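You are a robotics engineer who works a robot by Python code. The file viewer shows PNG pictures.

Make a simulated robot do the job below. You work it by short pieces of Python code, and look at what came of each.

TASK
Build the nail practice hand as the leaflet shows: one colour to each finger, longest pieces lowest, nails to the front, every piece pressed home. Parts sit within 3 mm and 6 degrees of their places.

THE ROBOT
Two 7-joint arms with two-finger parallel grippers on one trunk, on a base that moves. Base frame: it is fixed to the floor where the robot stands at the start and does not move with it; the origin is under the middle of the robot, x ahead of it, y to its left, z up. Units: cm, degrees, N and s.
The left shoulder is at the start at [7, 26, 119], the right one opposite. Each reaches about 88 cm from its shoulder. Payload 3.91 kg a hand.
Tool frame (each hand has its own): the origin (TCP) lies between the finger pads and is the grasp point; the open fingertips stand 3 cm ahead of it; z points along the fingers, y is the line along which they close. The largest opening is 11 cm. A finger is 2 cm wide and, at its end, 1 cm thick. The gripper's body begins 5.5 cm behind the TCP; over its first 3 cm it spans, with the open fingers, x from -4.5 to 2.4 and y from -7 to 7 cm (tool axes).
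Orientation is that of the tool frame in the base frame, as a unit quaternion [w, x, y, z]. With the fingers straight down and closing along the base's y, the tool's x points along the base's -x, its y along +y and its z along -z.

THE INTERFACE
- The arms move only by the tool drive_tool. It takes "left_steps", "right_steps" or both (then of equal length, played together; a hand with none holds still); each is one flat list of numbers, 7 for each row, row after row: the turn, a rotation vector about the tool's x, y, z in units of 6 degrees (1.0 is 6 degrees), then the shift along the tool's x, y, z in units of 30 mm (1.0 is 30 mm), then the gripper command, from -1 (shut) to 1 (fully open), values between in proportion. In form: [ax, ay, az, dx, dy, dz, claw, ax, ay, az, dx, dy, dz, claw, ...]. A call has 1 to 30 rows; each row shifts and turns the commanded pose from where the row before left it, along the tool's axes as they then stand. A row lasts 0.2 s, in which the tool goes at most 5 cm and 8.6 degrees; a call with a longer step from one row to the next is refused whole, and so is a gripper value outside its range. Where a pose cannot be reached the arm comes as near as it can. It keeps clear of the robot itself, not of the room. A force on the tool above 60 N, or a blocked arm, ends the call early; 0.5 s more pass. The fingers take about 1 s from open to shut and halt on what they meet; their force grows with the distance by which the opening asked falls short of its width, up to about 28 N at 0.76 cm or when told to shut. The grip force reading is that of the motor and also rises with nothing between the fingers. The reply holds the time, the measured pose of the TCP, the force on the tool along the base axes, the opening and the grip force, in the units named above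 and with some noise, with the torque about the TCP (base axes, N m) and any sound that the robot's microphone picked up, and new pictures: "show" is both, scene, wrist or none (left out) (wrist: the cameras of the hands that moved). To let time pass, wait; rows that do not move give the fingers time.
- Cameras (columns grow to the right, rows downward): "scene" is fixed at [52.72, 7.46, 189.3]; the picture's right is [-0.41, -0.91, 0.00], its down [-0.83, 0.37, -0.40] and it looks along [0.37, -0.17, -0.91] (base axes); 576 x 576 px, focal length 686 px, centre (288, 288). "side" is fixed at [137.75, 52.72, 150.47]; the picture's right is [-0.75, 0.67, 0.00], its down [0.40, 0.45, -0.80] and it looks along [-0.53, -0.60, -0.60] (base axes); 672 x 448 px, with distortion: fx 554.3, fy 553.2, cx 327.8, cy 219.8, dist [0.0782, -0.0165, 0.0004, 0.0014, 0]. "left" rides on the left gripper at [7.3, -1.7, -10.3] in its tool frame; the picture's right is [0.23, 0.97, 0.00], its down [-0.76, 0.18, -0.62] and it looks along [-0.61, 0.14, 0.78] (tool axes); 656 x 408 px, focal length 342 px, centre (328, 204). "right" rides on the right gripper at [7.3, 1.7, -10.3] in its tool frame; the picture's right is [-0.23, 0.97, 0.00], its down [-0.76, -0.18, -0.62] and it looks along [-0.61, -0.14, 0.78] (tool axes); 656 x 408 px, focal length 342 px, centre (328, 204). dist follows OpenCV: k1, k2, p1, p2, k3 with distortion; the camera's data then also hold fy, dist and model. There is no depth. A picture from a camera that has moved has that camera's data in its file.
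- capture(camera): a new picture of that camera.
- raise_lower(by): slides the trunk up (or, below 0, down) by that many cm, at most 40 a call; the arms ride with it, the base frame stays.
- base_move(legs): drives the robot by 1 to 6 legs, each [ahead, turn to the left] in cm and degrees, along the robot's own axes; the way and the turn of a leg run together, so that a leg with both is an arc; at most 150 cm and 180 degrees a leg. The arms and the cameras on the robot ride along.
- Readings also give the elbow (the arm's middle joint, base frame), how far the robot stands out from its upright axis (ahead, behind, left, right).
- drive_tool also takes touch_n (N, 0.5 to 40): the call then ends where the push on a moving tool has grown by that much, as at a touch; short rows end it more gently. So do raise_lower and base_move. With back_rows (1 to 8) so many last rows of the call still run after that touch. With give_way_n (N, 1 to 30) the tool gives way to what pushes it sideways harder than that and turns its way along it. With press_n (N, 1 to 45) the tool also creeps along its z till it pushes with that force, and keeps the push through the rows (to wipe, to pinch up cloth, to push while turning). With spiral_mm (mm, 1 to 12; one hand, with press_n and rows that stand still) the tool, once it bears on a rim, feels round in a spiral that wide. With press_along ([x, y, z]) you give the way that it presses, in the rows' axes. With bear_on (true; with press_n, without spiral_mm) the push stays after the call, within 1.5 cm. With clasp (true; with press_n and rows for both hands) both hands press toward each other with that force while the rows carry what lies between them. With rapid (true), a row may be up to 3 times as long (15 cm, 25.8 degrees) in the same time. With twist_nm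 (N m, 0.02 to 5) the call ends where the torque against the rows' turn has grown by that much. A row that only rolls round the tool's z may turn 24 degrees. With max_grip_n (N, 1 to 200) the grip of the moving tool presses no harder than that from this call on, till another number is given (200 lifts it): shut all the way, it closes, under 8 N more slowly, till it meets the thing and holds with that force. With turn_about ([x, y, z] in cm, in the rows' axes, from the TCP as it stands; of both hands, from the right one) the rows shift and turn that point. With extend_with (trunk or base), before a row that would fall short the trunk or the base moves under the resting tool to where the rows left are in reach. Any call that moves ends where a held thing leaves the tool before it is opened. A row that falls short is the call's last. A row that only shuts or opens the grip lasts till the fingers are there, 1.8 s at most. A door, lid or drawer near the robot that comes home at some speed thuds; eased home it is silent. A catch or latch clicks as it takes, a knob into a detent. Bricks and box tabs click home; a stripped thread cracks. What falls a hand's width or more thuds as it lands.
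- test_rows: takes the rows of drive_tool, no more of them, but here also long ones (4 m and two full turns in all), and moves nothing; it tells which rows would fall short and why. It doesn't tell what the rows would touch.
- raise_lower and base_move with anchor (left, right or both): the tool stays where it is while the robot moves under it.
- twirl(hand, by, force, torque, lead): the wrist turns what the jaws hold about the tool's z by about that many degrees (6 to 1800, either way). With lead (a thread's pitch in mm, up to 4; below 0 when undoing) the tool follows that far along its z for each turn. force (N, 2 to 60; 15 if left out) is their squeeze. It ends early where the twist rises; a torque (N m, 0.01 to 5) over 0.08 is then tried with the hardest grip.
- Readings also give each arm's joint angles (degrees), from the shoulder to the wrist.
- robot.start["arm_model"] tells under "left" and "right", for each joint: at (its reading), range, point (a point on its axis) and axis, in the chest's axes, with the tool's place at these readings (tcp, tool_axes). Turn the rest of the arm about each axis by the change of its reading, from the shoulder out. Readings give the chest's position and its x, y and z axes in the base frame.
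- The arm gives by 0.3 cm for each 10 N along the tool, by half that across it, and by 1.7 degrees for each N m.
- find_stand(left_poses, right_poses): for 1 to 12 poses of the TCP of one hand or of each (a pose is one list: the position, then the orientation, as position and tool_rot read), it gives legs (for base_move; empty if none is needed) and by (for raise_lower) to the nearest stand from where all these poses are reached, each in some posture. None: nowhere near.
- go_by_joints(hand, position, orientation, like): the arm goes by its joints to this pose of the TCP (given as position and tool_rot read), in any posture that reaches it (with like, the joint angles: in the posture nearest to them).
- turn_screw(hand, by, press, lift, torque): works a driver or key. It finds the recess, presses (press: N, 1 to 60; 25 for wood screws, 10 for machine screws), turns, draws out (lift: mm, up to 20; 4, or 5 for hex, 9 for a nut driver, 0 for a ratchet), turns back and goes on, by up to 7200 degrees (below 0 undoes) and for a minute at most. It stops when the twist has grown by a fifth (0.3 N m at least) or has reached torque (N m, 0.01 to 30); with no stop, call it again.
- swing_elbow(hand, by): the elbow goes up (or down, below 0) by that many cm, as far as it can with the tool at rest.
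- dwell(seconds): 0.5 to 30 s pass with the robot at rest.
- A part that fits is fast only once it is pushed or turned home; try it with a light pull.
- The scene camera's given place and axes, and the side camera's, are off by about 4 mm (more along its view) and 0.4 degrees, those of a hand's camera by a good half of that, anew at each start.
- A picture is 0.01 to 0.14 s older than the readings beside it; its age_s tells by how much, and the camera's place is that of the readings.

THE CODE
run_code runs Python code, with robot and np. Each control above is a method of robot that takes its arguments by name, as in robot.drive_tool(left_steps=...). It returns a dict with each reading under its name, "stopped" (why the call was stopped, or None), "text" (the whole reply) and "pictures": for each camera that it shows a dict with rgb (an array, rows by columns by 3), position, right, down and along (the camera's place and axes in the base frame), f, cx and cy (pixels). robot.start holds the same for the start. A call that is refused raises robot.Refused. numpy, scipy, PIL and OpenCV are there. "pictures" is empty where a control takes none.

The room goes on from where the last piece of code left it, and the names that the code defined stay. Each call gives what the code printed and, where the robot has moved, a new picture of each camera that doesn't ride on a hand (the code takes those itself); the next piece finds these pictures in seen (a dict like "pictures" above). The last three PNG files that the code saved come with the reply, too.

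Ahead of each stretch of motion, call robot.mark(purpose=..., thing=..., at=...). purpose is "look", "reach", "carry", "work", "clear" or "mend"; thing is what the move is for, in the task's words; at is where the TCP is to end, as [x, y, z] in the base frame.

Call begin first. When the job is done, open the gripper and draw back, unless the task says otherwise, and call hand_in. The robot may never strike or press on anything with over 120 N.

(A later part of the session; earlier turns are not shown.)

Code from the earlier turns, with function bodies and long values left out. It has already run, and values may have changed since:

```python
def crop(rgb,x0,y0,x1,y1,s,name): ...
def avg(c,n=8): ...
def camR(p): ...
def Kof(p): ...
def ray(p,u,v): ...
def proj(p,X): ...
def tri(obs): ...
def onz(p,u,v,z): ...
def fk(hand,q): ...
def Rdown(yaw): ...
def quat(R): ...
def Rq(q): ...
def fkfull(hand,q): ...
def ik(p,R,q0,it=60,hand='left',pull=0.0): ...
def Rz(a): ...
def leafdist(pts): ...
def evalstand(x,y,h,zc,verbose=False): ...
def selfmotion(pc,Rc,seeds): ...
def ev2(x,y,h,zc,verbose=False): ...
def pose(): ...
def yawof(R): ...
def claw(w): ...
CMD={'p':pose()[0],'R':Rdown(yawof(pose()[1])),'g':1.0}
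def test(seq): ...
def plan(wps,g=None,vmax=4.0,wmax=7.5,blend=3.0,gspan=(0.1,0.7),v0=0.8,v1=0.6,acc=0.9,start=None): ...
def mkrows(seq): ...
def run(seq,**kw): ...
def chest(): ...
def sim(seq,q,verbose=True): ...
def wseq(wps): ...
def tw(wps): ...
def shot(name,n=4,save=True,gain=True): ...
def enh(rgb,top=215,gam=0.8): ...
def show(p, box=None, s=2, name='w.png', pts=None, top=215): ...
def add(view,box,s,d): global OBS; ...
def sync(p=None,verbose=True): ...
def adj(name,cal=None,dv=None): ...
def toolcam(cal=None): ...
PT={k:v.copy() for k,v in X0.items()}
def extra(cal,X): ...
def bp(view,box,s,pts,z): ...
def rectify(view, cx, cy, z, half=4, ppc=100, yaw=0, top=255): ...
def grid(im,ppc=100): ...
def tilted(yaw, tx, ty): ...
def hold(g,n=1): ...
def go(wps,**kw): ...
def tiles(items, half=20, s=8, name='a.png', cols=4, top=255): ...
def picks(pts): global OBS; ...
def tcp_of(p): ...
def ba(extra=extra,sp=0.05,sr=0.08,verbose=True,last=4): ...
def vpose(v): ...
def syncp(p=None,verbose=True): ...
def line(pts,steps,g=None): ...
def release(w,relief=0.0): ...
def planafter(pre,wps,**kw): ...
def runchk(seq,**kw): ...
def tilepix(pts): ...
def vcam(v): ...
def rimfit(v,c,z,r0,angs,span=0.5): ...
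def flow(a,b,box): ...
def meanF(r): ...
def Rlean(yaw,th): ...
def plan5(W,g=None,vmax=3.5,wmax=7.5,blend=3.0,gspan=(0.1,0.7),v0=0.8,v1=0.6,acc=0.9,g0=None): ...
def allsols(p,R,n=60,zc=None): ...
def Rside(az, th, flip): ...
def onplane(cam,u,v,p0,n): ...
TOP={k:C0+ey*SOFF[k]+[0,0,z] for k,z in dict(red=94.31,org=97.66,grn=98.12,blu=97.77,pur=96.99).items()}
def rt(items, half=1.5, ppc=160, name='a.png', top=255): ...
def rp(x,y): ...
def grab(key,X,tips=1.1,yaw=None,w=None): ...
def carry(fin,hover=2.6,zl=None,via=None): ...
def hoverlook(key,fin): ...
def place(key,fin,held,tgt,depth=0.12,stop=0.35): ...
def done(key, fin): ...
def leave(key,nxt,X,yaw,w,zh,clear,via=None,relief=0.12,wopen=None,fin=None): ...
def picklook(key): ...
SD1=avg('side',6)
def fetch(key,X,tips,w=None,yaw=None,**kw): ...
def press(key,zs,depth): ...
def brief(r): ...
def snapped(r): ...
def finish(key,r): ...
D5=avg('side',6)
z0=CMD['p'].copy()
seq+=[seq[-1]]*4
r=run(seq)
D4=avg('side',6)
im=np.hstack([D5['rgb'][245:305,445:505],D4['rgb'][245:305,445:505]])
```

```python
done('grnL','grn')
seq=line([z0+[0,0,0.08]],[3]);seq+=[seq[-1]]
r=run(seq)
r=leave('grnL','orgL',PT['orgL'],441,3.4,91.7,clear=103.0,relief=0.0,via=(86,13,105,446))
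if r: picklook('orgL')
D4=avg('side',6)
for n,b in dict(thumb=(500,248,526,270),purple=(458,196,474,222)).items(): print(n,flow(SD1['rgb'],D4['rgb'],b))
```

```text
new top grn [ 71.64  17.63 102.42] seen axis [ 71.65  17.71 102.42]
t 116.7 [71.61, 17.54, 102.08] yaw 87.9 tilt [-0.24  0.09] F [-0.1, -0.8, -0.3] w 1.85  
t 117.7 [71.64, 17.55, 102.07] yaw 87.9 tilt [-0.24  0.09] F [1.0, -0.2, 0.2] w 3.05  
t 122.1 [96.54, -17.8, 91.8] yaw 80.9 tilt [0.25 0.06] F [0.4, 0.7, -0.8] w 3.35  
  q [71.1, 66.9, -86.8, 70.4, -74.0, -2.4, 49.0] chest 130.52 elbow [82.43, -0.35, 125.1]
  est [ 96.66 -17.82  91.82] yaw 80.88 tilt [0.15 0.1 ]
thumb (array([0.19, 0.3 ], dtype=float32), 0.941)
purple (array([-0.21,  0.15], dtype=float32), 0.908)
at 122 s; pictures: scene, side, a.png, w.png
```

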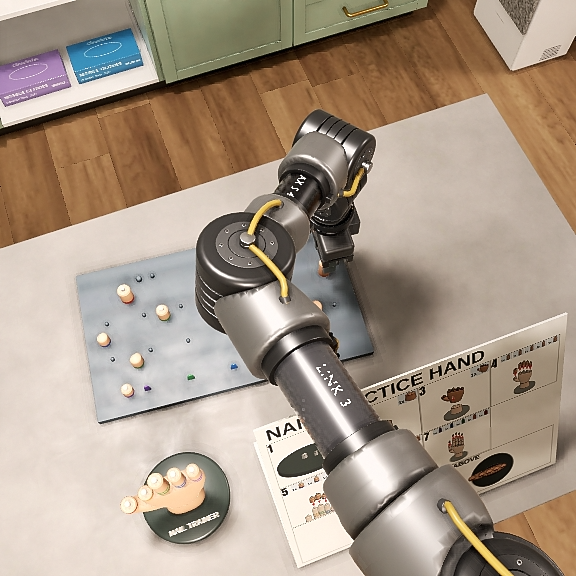

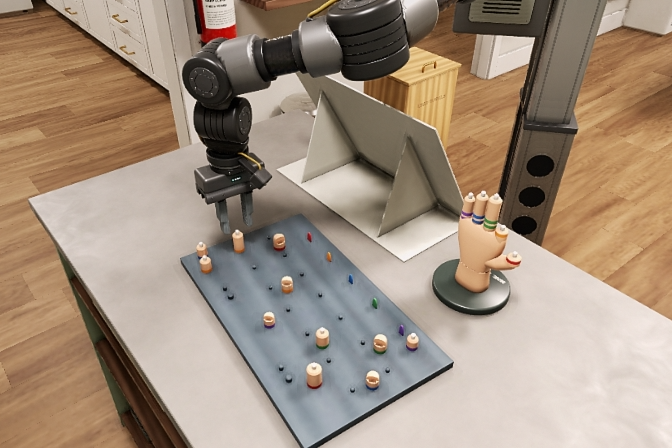

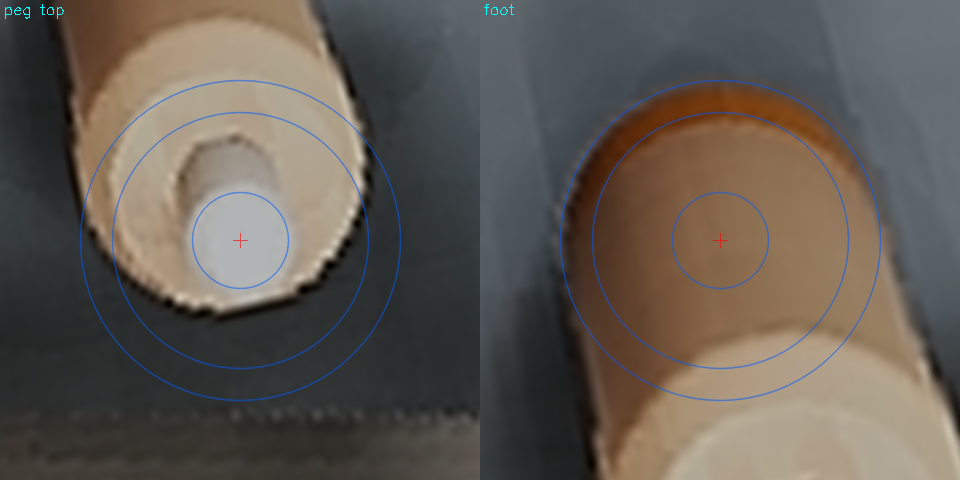

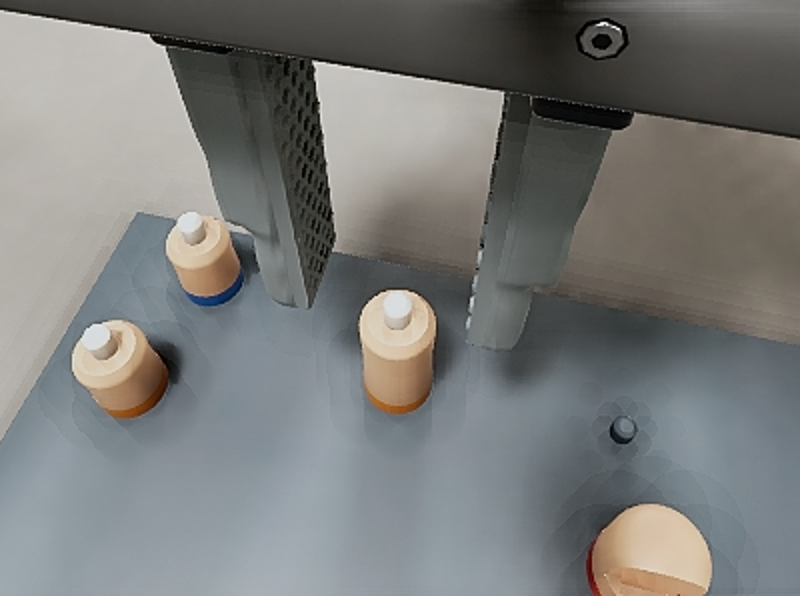

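```python
r=fetch('orgL',rp(241,243),1.4,w=3.1)
```

```text
t 123.7 [96.66, -18.03, 87.63] yaw 81.1 tilt [0.01 0.16] F [-0.2, 0.3, 0.4] w 1.76  
  q [66.3, 64.0, -87.5, 65.4, -68.6, -1.7, 46.8] chest 130.52 elbow [82.41, -1.8, 122.72]
  held {'key': 'orgL', 'foot': np.float64(4.356203917115735), 'top': np.float64(-0.10611749377666513), 'w': 1.76}
t 127.9 [71.57, 19.84, 104.5] yaw 88.1 tilt [-0.08  0.08] F [0.2, -0.2, 0.1] w 1.76  
  q [65.9, 140.0, -94.4, 124.7, -63.4, 3.9, 37.8] chest 130.76 elbow [52.89, 29.44, 141.43]
  est [ 71.62  19.78 104.6 ] yaw 87.88 tilt [-0.14  0.08]
at 128 s; pictures: scene, side, a.png, w.png
```

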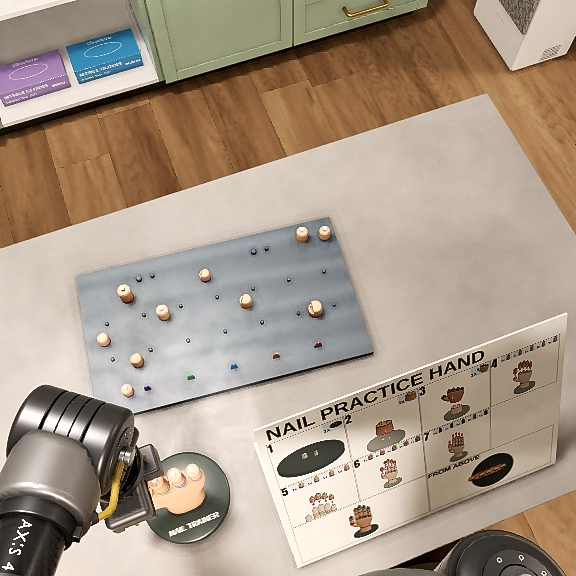

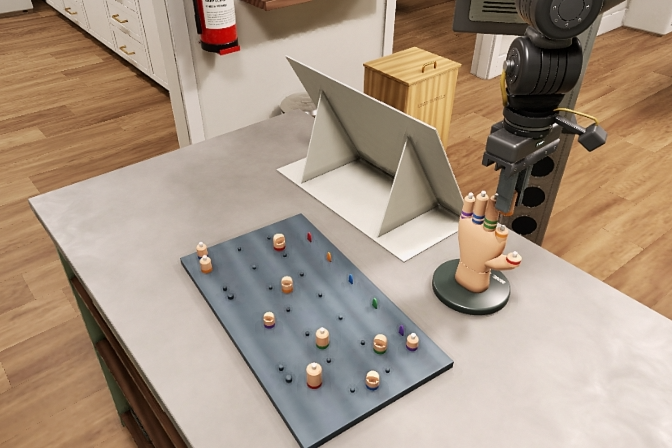

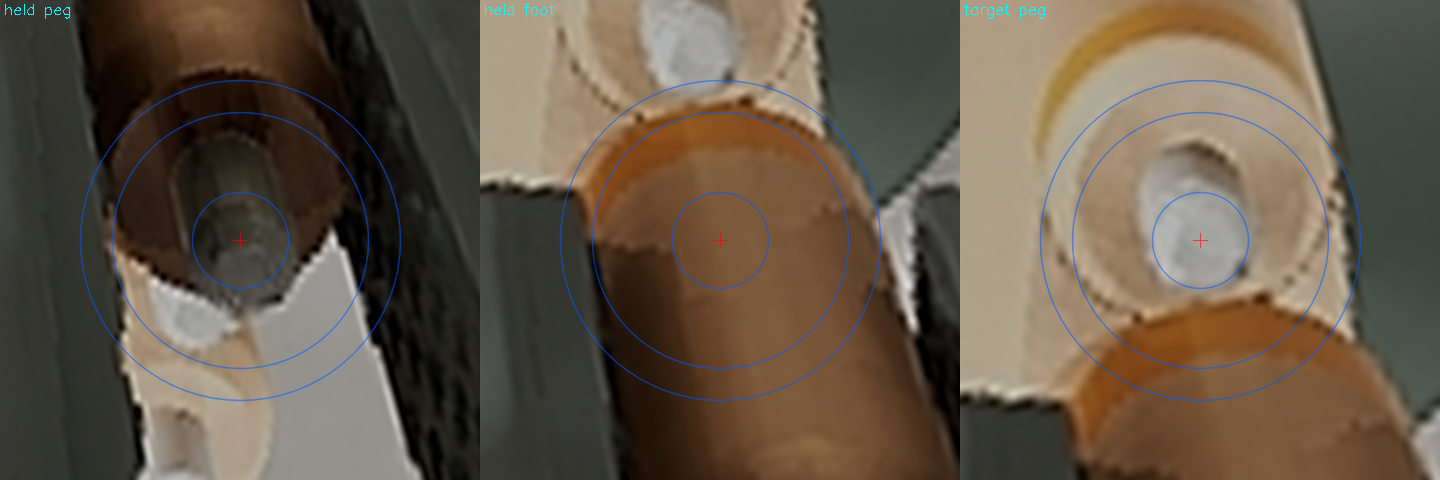

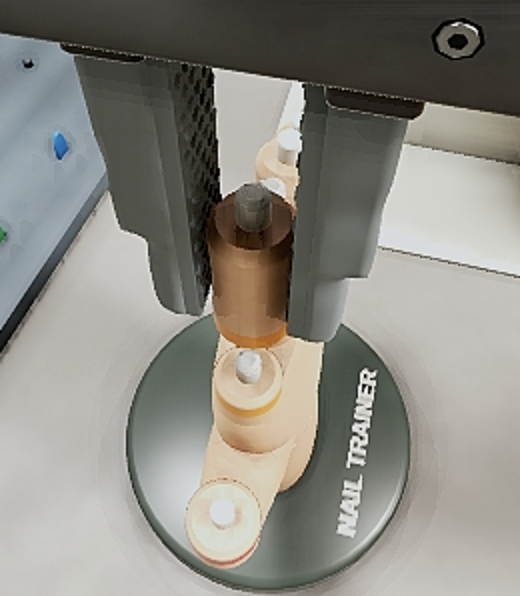

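```python
r=place('orgL','org',rp(240,255),rp(1196,241))
if finish('orgL',r):
    r=leave('orgL','redL',PT['redL'],447.8,3.7,91.1,clear=102.4,relief=r['left_mean force'][2]*0.025)
    if r: picklook('redL')
```

```text
goal [71.72 19.94] seat 101.39
t 129.9 [71.66, 19.99, 101.69] yaw 88.1 tilt [-0.24  0.09] F [0.0, -1.2, 0.3] w 1.76  
t 130.9 [71.66, 19.95, 101.33] yaw 88.1 tilt [-0.08  0.08] F [-0.8, -0.4, 3.9] w 1.76  ['heard: snap']
['left_mean force: [-0.83, -0.13, 3.85]', 'heard: snap']
  new top org [ 71.73  19.86 101.55] seen axis [ 71.79  19.96 101.55]
t 131.6 [71.78, 19.98, 101.23] yaw 88.1 tilt [-0.24  0.09] F [0.2, -0.4, 0.8] w 2.94  
t 135.4 [105.81, 14.16, 90.94] yaw 88.1 tilt [-0.08  0.08] F [1.0, -0.2, 0.1] w 3.75  
  q [60.9, 69.3, -127.2, 15.9, -46.0, 54.0, 26.6] chest 130.8 elbow [81.03, 3.66, 121.62]
  est [105.81  14.1   91.02] yaw 87.99 tilt [0.03 0.15]
at 135 s; pictures: scene, side, a.png, w.png
```

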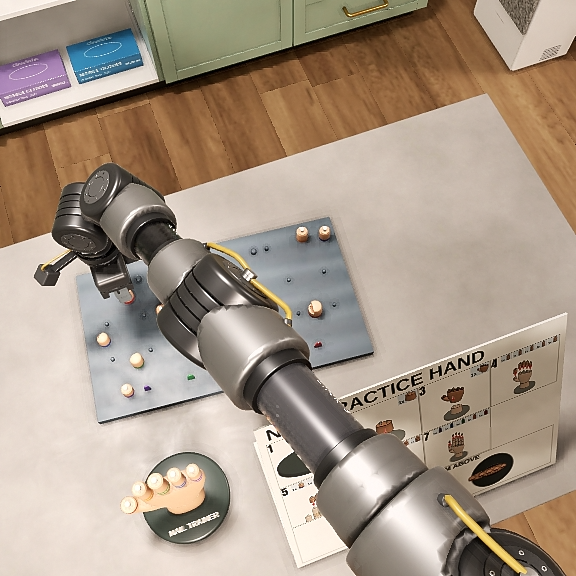

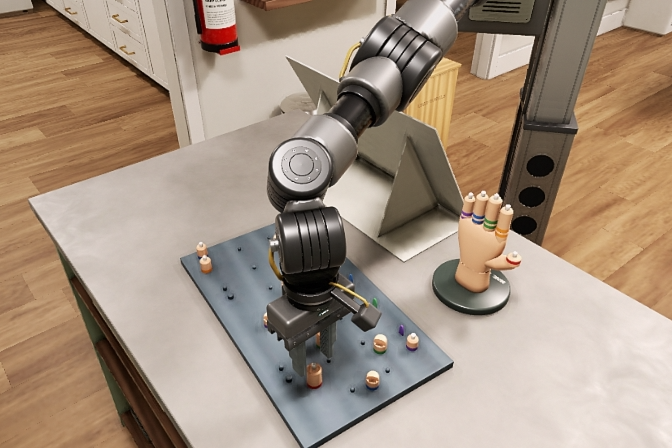

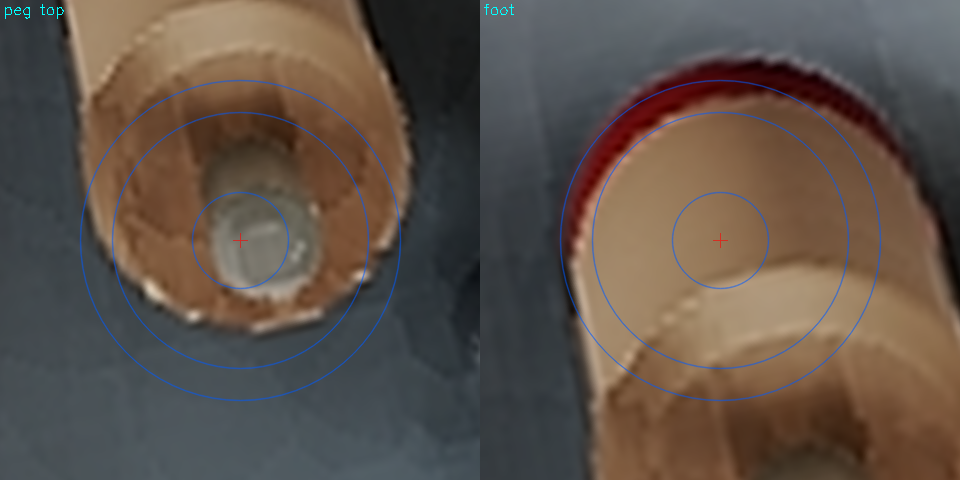

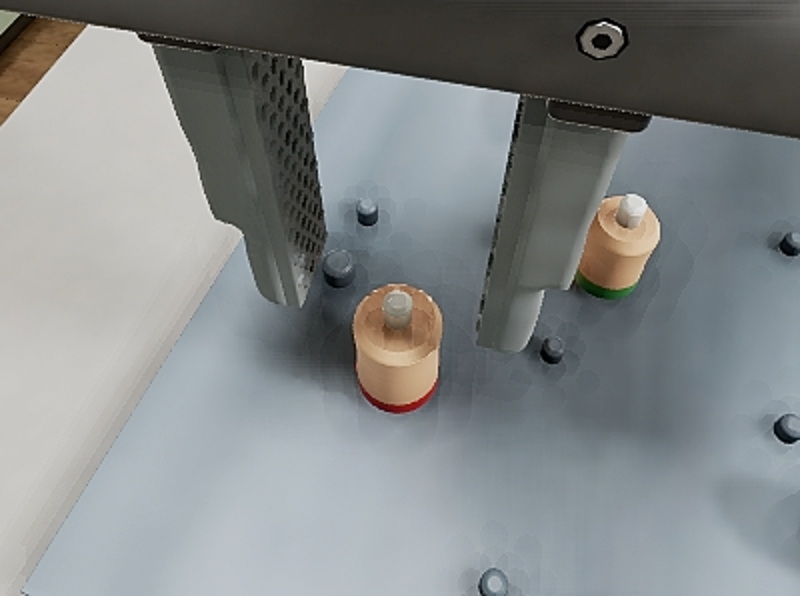

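```python
r=fetch('redL',rp(266,240),1.5,w=3.4)
```

```text
t 137.3 [105.64, 14.18, 87.68] yaw 87.6 tilt [-0.08  0.08] F [-1.1, -0.8, -0.1] w 2.02  
  q [52.8, 67.5, -127.0, 14.9, -33.3, 56.7, 37.7] chest 130.8 elbow [80.22, 3.93, 119.23]
  held {'key': 'redL', 'foot': np.float64(4.503380714766621), 'top': np.float64(0.5904535188042246), 'w': 2.02}
t 140.8 [71.69, 22.95, 101.59] yaw 87.9 tilt [ 0.16 -0.  ] F [-0.1, 0.8, 0.2] w 2.02  
  q [73.7, 140.7, -100.0, 118.1, -66.1, 1.7, 29.4] chest 130.47 elbow [51.62, 30.96, 137.63]
  est [ 71.73  22.9  101.63] yaw 87.80 tilt [0.04 0.07]
at 141 s; pictures: scene, side, a.png, w.png
```

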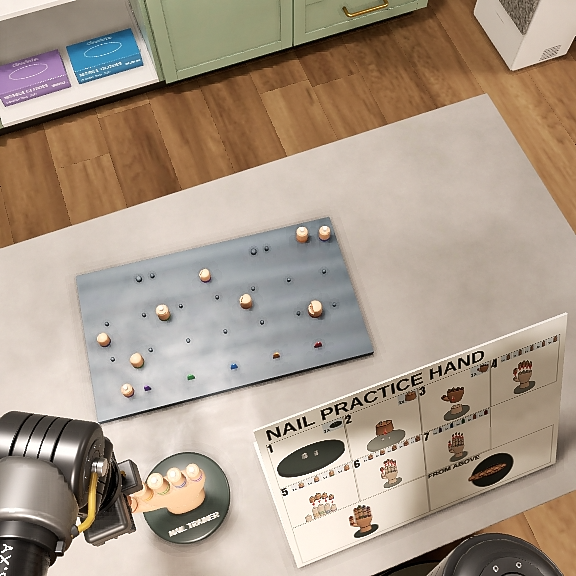

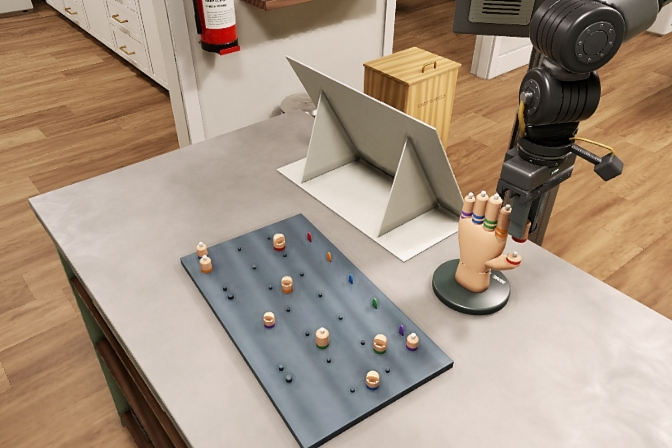

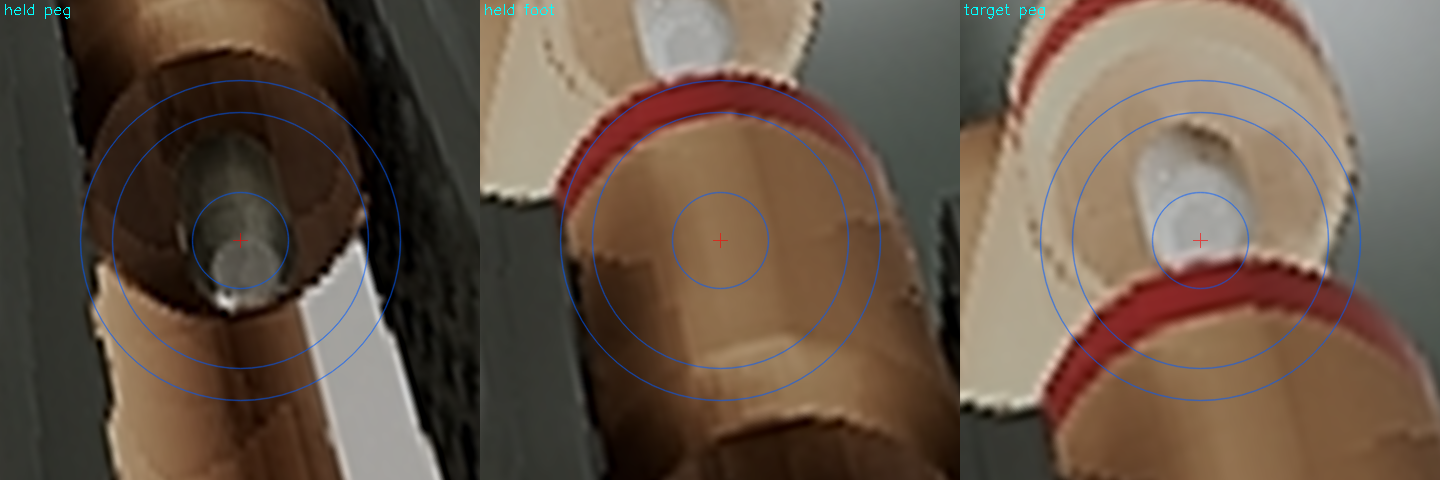

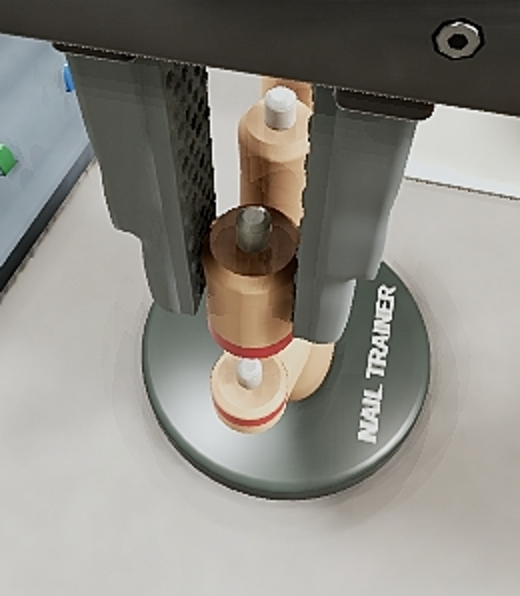

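```python
r=place('redL','red',rp(241,253),rp(1200,223),depth=0.1)
if finish('redL',r):
    r=leave('redL','purM',PT['purM'],447.8,3.2,89.9,clear=98.2,relief=r['left_mean force'][2]*0.025,via=(82,23,101,447.8))
    if r: picklook('purM')
```

```text
goal [71.84 23.02] seat 98.18
t 143.0 [71.94, 23.1, 98.51] yaw 87.9 tilt [ 0.08 -0.08] F [-0.8, -0.3, 0.3] w 2.02  
t 144.0 [71.98, 22.99, 98.23] yaw 87.9 tilt [ 0.08 -0.08] F [-0.8, 0.5, 6.6] w 2.02  ['heard: snap']
['left_mean force: [-0.16, 0.37, 6.02]', 'heard: snap']
  new top red [71.84 22.84 97.67] seen axis [71.91 22.98 97.67]
t 144.9 [71.98, 22.99, 98.18] yaw 87.9 tilt [ 0.08 -0.08] F [-0.1, 0.1, 0.2] w 3.17  
t 147.4 [90.29, 19.25, 89.75] yaw 87.9 tilt [ 0.08 -0.08] F [0.9, -0.4, -0.2] w 3.17  
  q [81.5, 105.8, -122.1, 77.7, -50.7, 10.2, 27.6] chest 130.9 elbow [71.36, 21.89, 130.52]
  est [90.29 19.19 89.84] yaw 87.74 tilt [-0.05 -0.07]
at 147 s; pictures: scene, side, a.png, w.png
```

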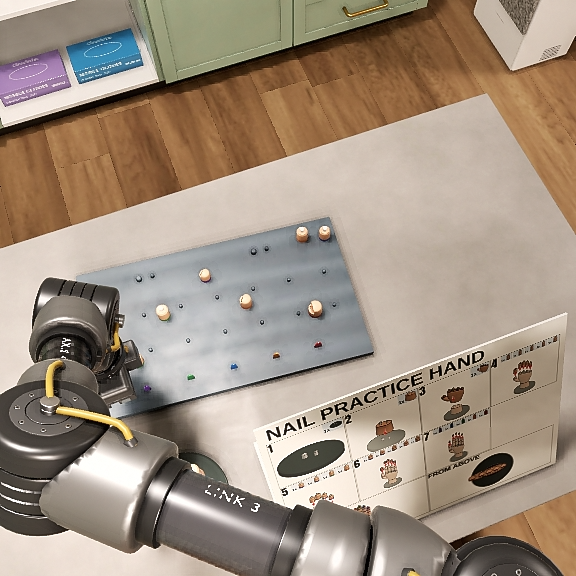

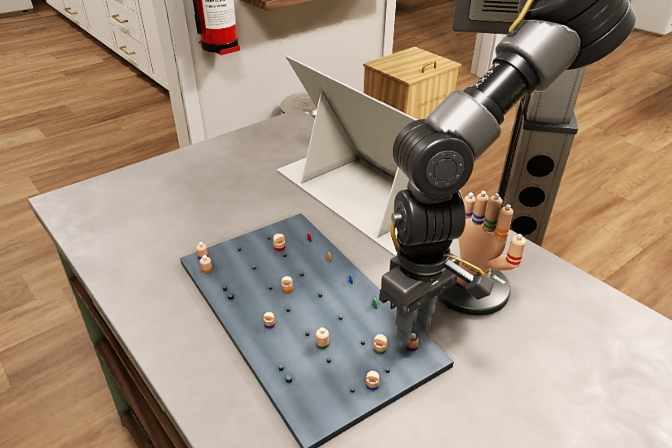

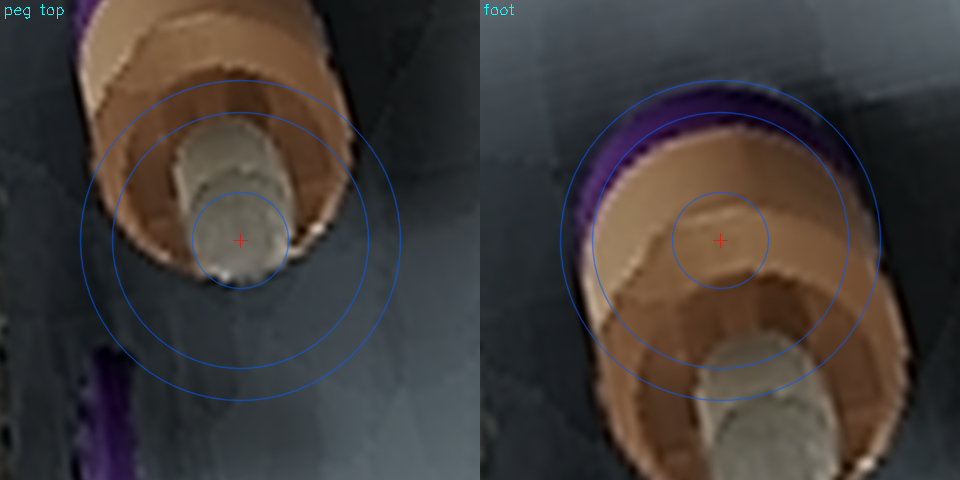

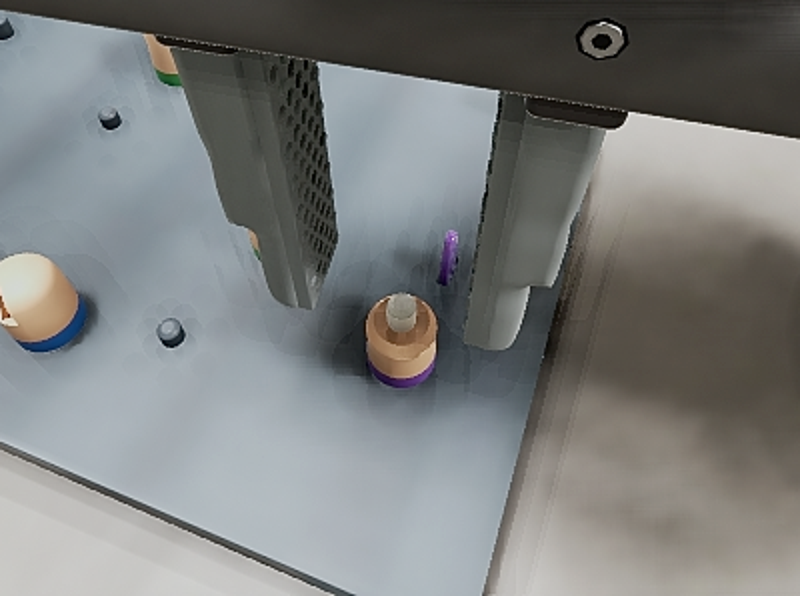

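```python
TOP['red'][:2]=[71.88,22.94];TOP['org'][:2]=[71.74,19.88]
r=fetch('purM',rp(240,230),0.75,w=3.0)
```

```text
t 148.9 [90.15, 19.06, 87.08] yaw 87.7 tilt [0. 0.] F [0.3, 0.0, 2.3] w 1.64  
  q [82.8, 102.7, -131.1, 75.8, -43.1, 12.1, 30.5] chest 130.9 elbow [72.23, 20.89, 129.77]
  held {'key': 'purM', 'foot': np.float64(3.8132259374278448), 'top': np.float64(1.090719165153061), 'w': 1.64}
t 151.9 [71.37, 13.12, 106.36] yaw 87.9 tilt [-0.08 -0.08] F [-1.0, -0.3, 0.0] w 1.64  
  q [61.4, 135.7, -84.2, 135.5, -65.5, 3.8, 54.5] chest 130.4 elbow [56.24, 28.27, 142.63]
  est [ 71.47  13.11 106.52] yaw 87.71 tilt [-0.09 -0.05]
at 152 s; pictures: scene, side, a.png, w.png
```

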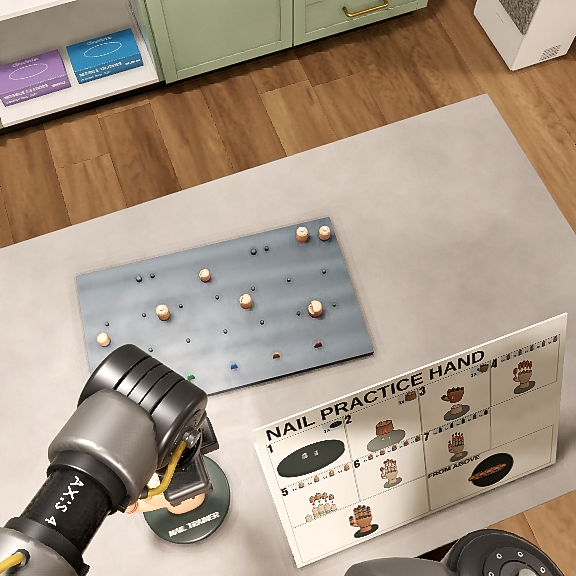

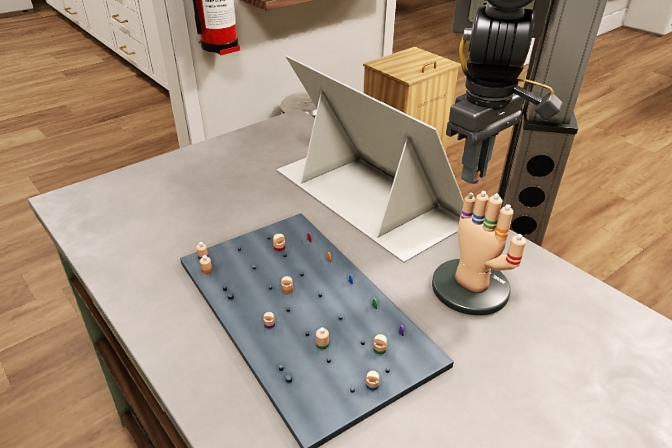

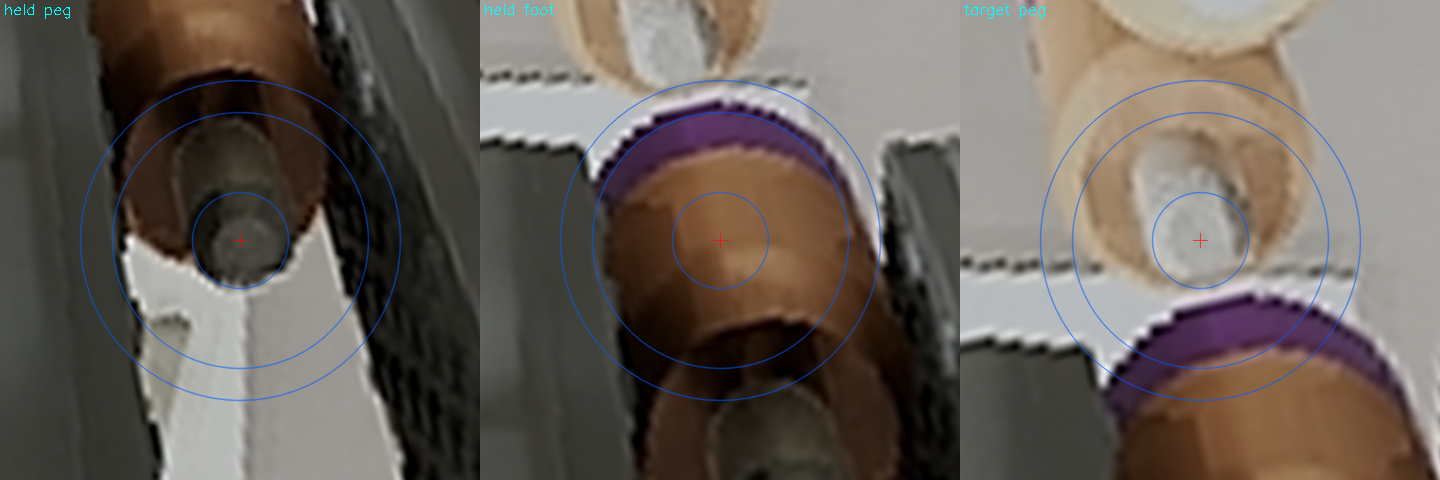

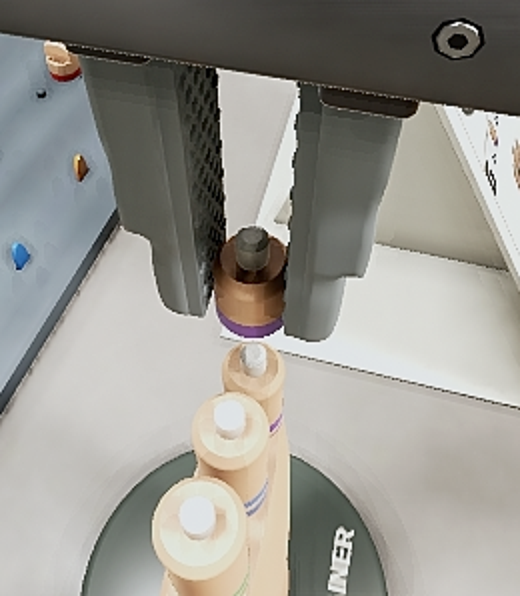

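```python
r=place('purM','pur',rp(238,236),rp(1197,227),depth=0.1)
if finish('purM',r):
    r=leave('purM','bluM',PT['bluM'],441,3.3,90.3,clear=102.8,relief=r['left_mean force'][2]*0.025,via=(86,12,105,446))
    if r: picklook('bluM')
```

```text
goal [71.47 13.15] seat 103.29
t 154.1 [71.5, 13.03, 103.52] yaw 87.9 tilt [-0.16  0.  ] F [-0.5, 1.2, 0.4] w 1.64  
t 155.1 [71.45, 13.06, 103.34] yaw 87.7 tilt [0.09 0.24] F [0.4, 0.6, 9.3] w 1.64  ['heard: snap']
['left_mean force: [-0.19, 0.73, 9.07]', 'heard: snap']
  new top pur [ 71.47  13.09 102.31] seen axis [ 71.43  13.05 102.31]
t 155.8 [71.46, 12.99, 103.2] yaw 87.7 tilt [0.08 0.08] F [-0.2, 1.0, 0.3] w 2.83  
t 160.3 [102.62, -20.9, 90.3] yaw 81.1 tilt [-0.03 -0.32] F [0.2, 1.5, -0.3] w 3.34  
  q [77.9, 51.8, -104.1, 38.2, -68.8, 13.6, 35.9] chest 130.21 elbow [82.34, -9.95, 123.78]
  est [102.69 -20.92  90.31] yaw 81.02 tilt [ 0.   -0.31]
at 160 s; pictures: scene, side, a.png, w.png
```

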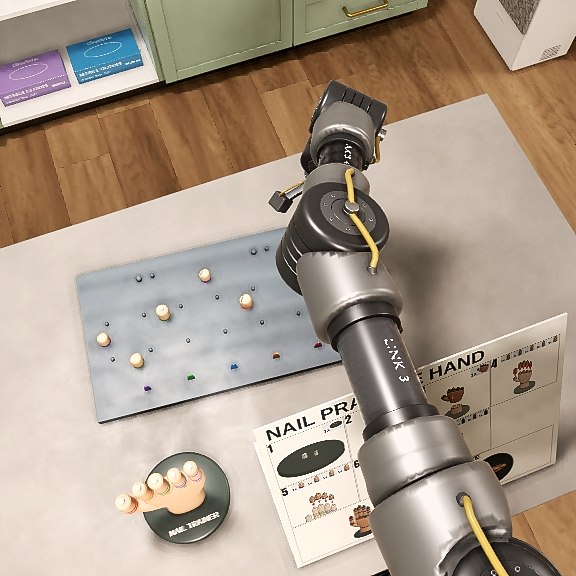

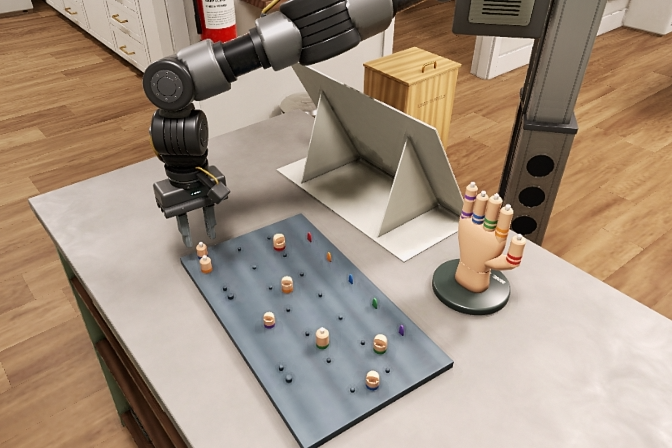

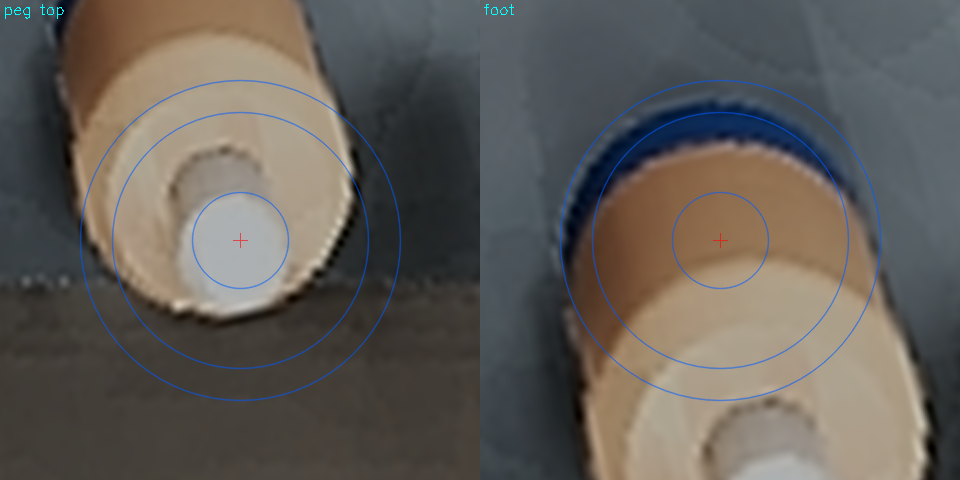

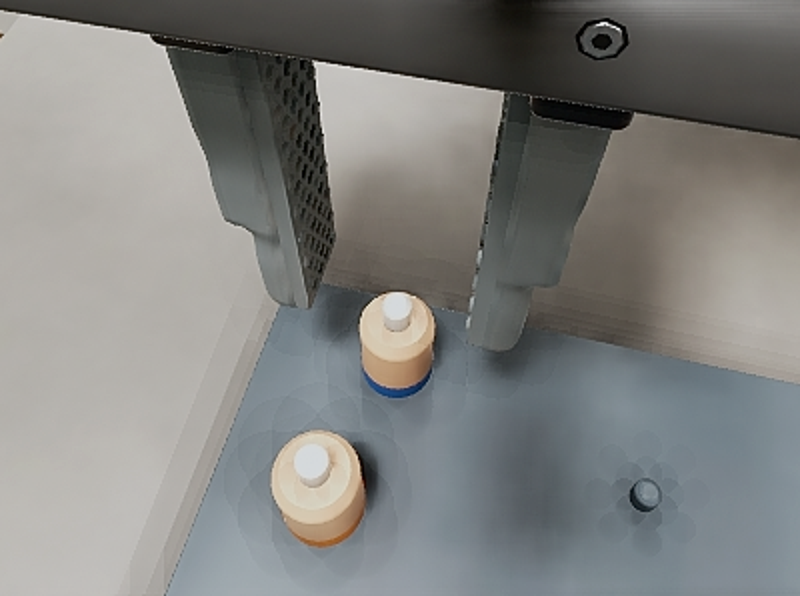

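```python
r=fetch('bluM',rp(231,255),0.85,w=3.1)
```

```text
t 162.2 [102.78, -20.84, 87.03] yaw 81.1 tilt [-0.17 -0.15] F [0.5, 0.1, 0.6] w 1.72  
  q [72.5, 46.6, -105.7, 28.2, -64.8, 18.6, 33.4] chest 131.12 elbow [81.24, -13.26, 122.1]
  held {'key': 'bluM', 'foot': np.float64(3.7938916968558516), 'top': np.float64(0.6275513031376789), 'w': 1.72}
t 166.8 [71.48, 15.31, 108.06] yaw 87.6 tilt [-0.08  0.24] F [0.6, 0.2, 0.1] w 1.72  
  q [60.0, 138.9, -84.5, 132.9, -64.2, 6.2, 49.1] chest 131.07 elbow [54.41, 28.28, 144.58]
  est [ 71.52  15.3  108.1 ] yaw 87.59 tilt [-0.11  0.1 ]
at 167 s; pictures: scene, side, a.png, w.png
```

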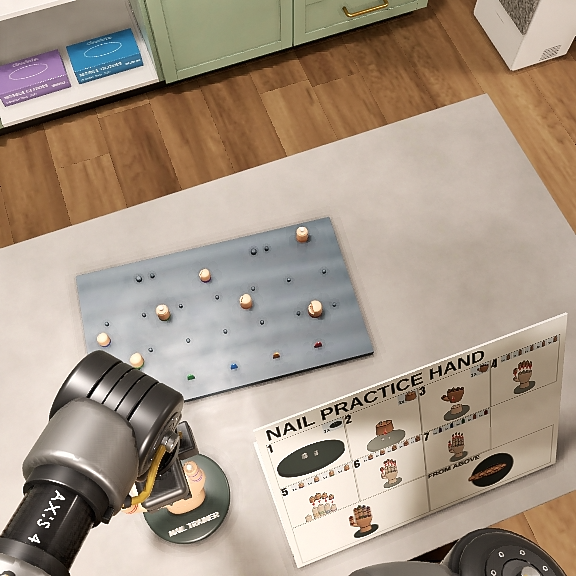

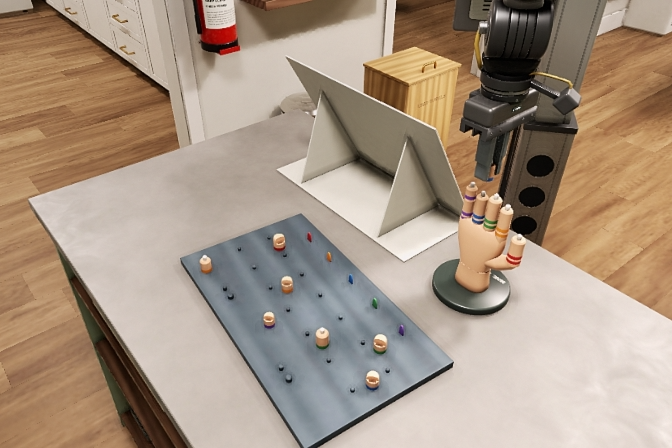

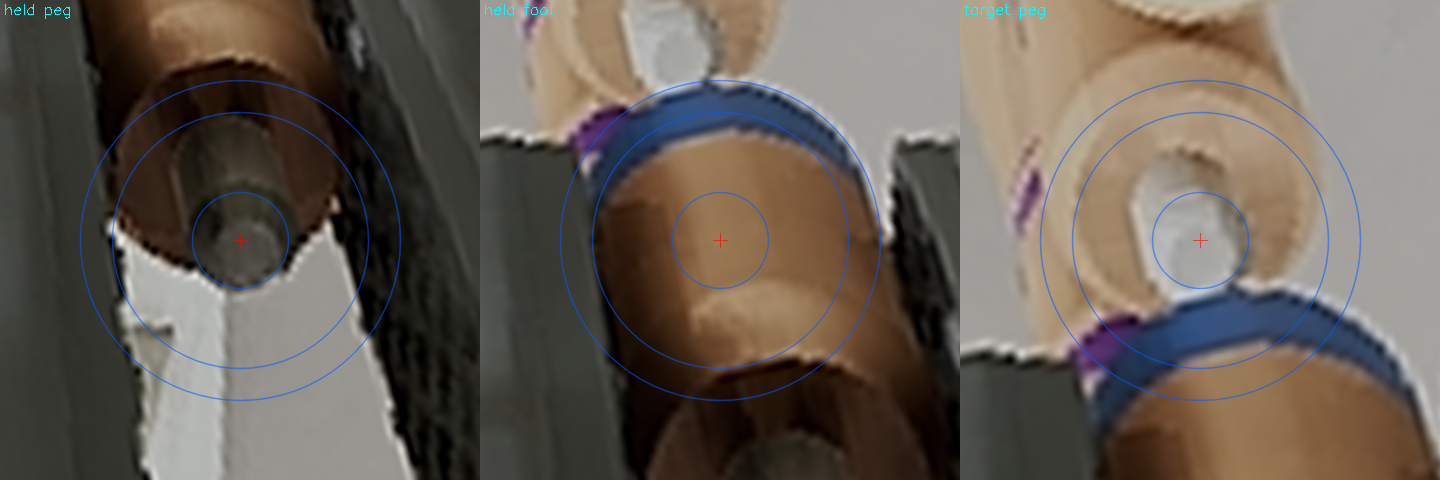

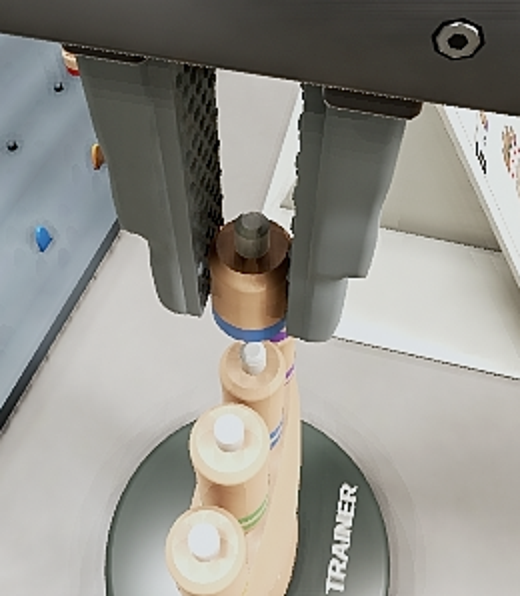

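```python
r=place('bluM','blu',rp(239,235),rp(1195,245),depth=0.06)
if finish('bluM',r):
    r=leave('bluM','grnM',PT['grnM'],447.8,3.4,90.6,clear=104.7,relief=r['left_mean force'][2]*0.025,via=(83,14.5,106,447.8))
    if r: picklook('grnM')
```

```text
goal [71.54 15.28] seat 104.79
t 168.9 [71.58, 15.37, 104.99] yaw 87.6 tilt [-0.08  0.24] F [-0.4, -0.2, 0.3] w 1.72  
t 170.0 [71.46, 15.23, 104.86] yaw 87.6 tilt [0.   0.16] F [0.4, -0.2, 6.6] w 1.72  ['heard: snap']
['left_mean force: [0.09, 0.36, 6.4]', 'heard: snap']
  new top blu [ 71.56  15.35 104.28] seen axis [ 71.51  15.2  104.28]
t 170.8 [71.61, 15.33, 104.77] yaw 87.6 tilt [0.   0.16] F [0.8, -0.6, 0.7] w 2.93  
t 174.0 [100.16, 9.7, 90.25] yaw 87.7 tilt [-0.24  0.09] F [0.0, 0.7, 0.9] w 3.31  
  q [46.3, 85.7, -80.7, 55.7, -59.3, 16.0, 26.7] chest 131.1 elbow [78.4, 11.76, 127.45]
  est [100.17   9.68  90.36] yaw 87.62 tilt [-0.25 -0.02]
at 174 s; pictures: scene, side, a.png, w.png
```

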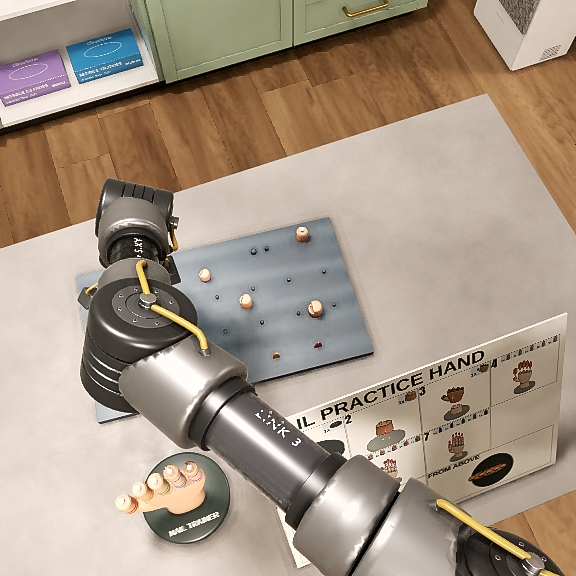

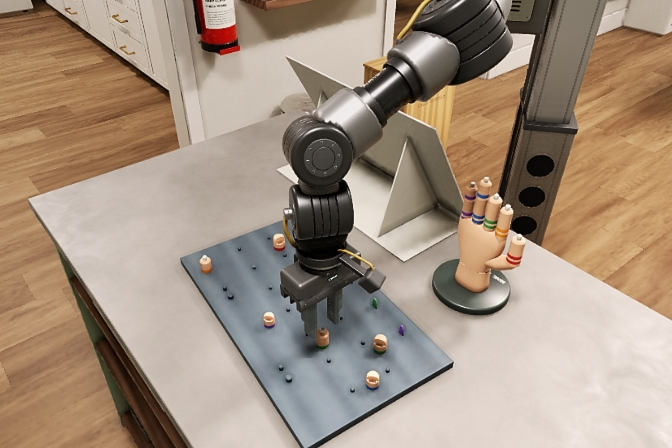

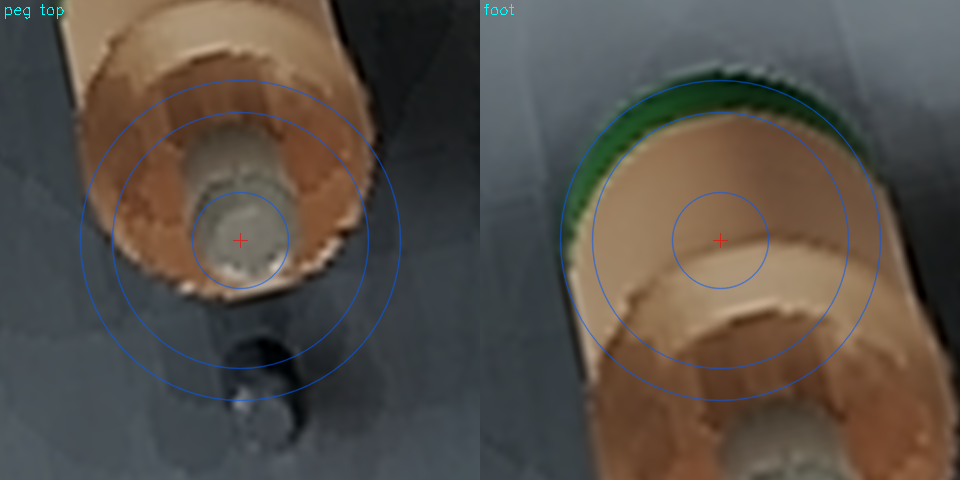

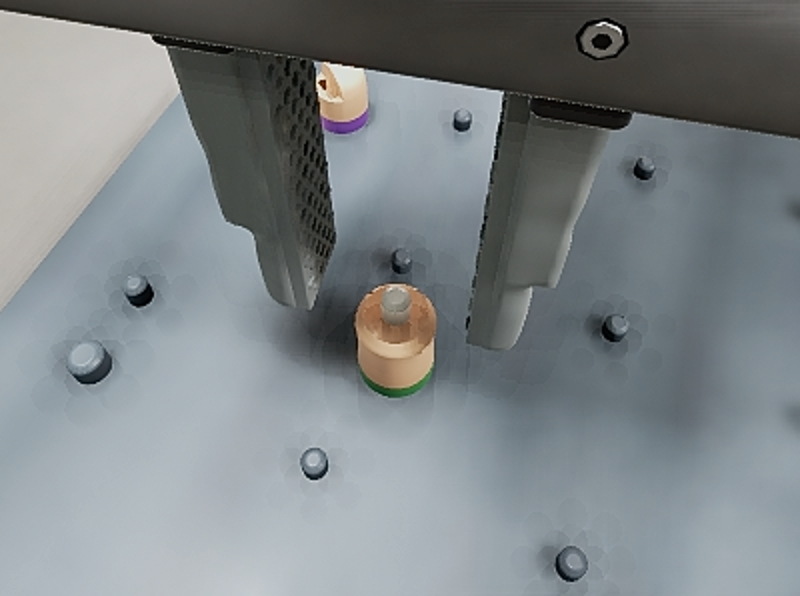

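```python
TOP['blu'][:2]=[71.53,15.28]
r=fetch('grnM',rp(245,230),0.9,w=3.2)
```

```text
t 175.7 [100.26, 9.61, 87.2] yaw 87.9 tilt [-0.24  0.09] F [0.4, -0.1, -0.1] w 1.87  
  q [43.0, 82.1, -82.0, 51.2, -54.9, 18.4, 27.0] chest 131.1 elbow [78.98, 10.73, 125.55]
  held {'key': 'grnM', 'foot': np.float64(3.9156724003239702), 'top': np.float64(0.46681688335631577), 'w': 1.87}
t 179.4 [71.55, 17.44, 108.98] yaw 87.7 tilt [-0.32  0.01] F [0.0, -0.7, -0.5] w 1.87  
  q [63.6, 141.2, -83.8, 129.5, -68.9, 9.0, 43.7] chest 130.91 elbow [52.43, 29.18, 143.45]
  est [ 71.62  17.48 109.04] yaw 87.69 tilt [-0.23 -0.11]
at 179 s; pictures: scene, side, a.png, w.png
```

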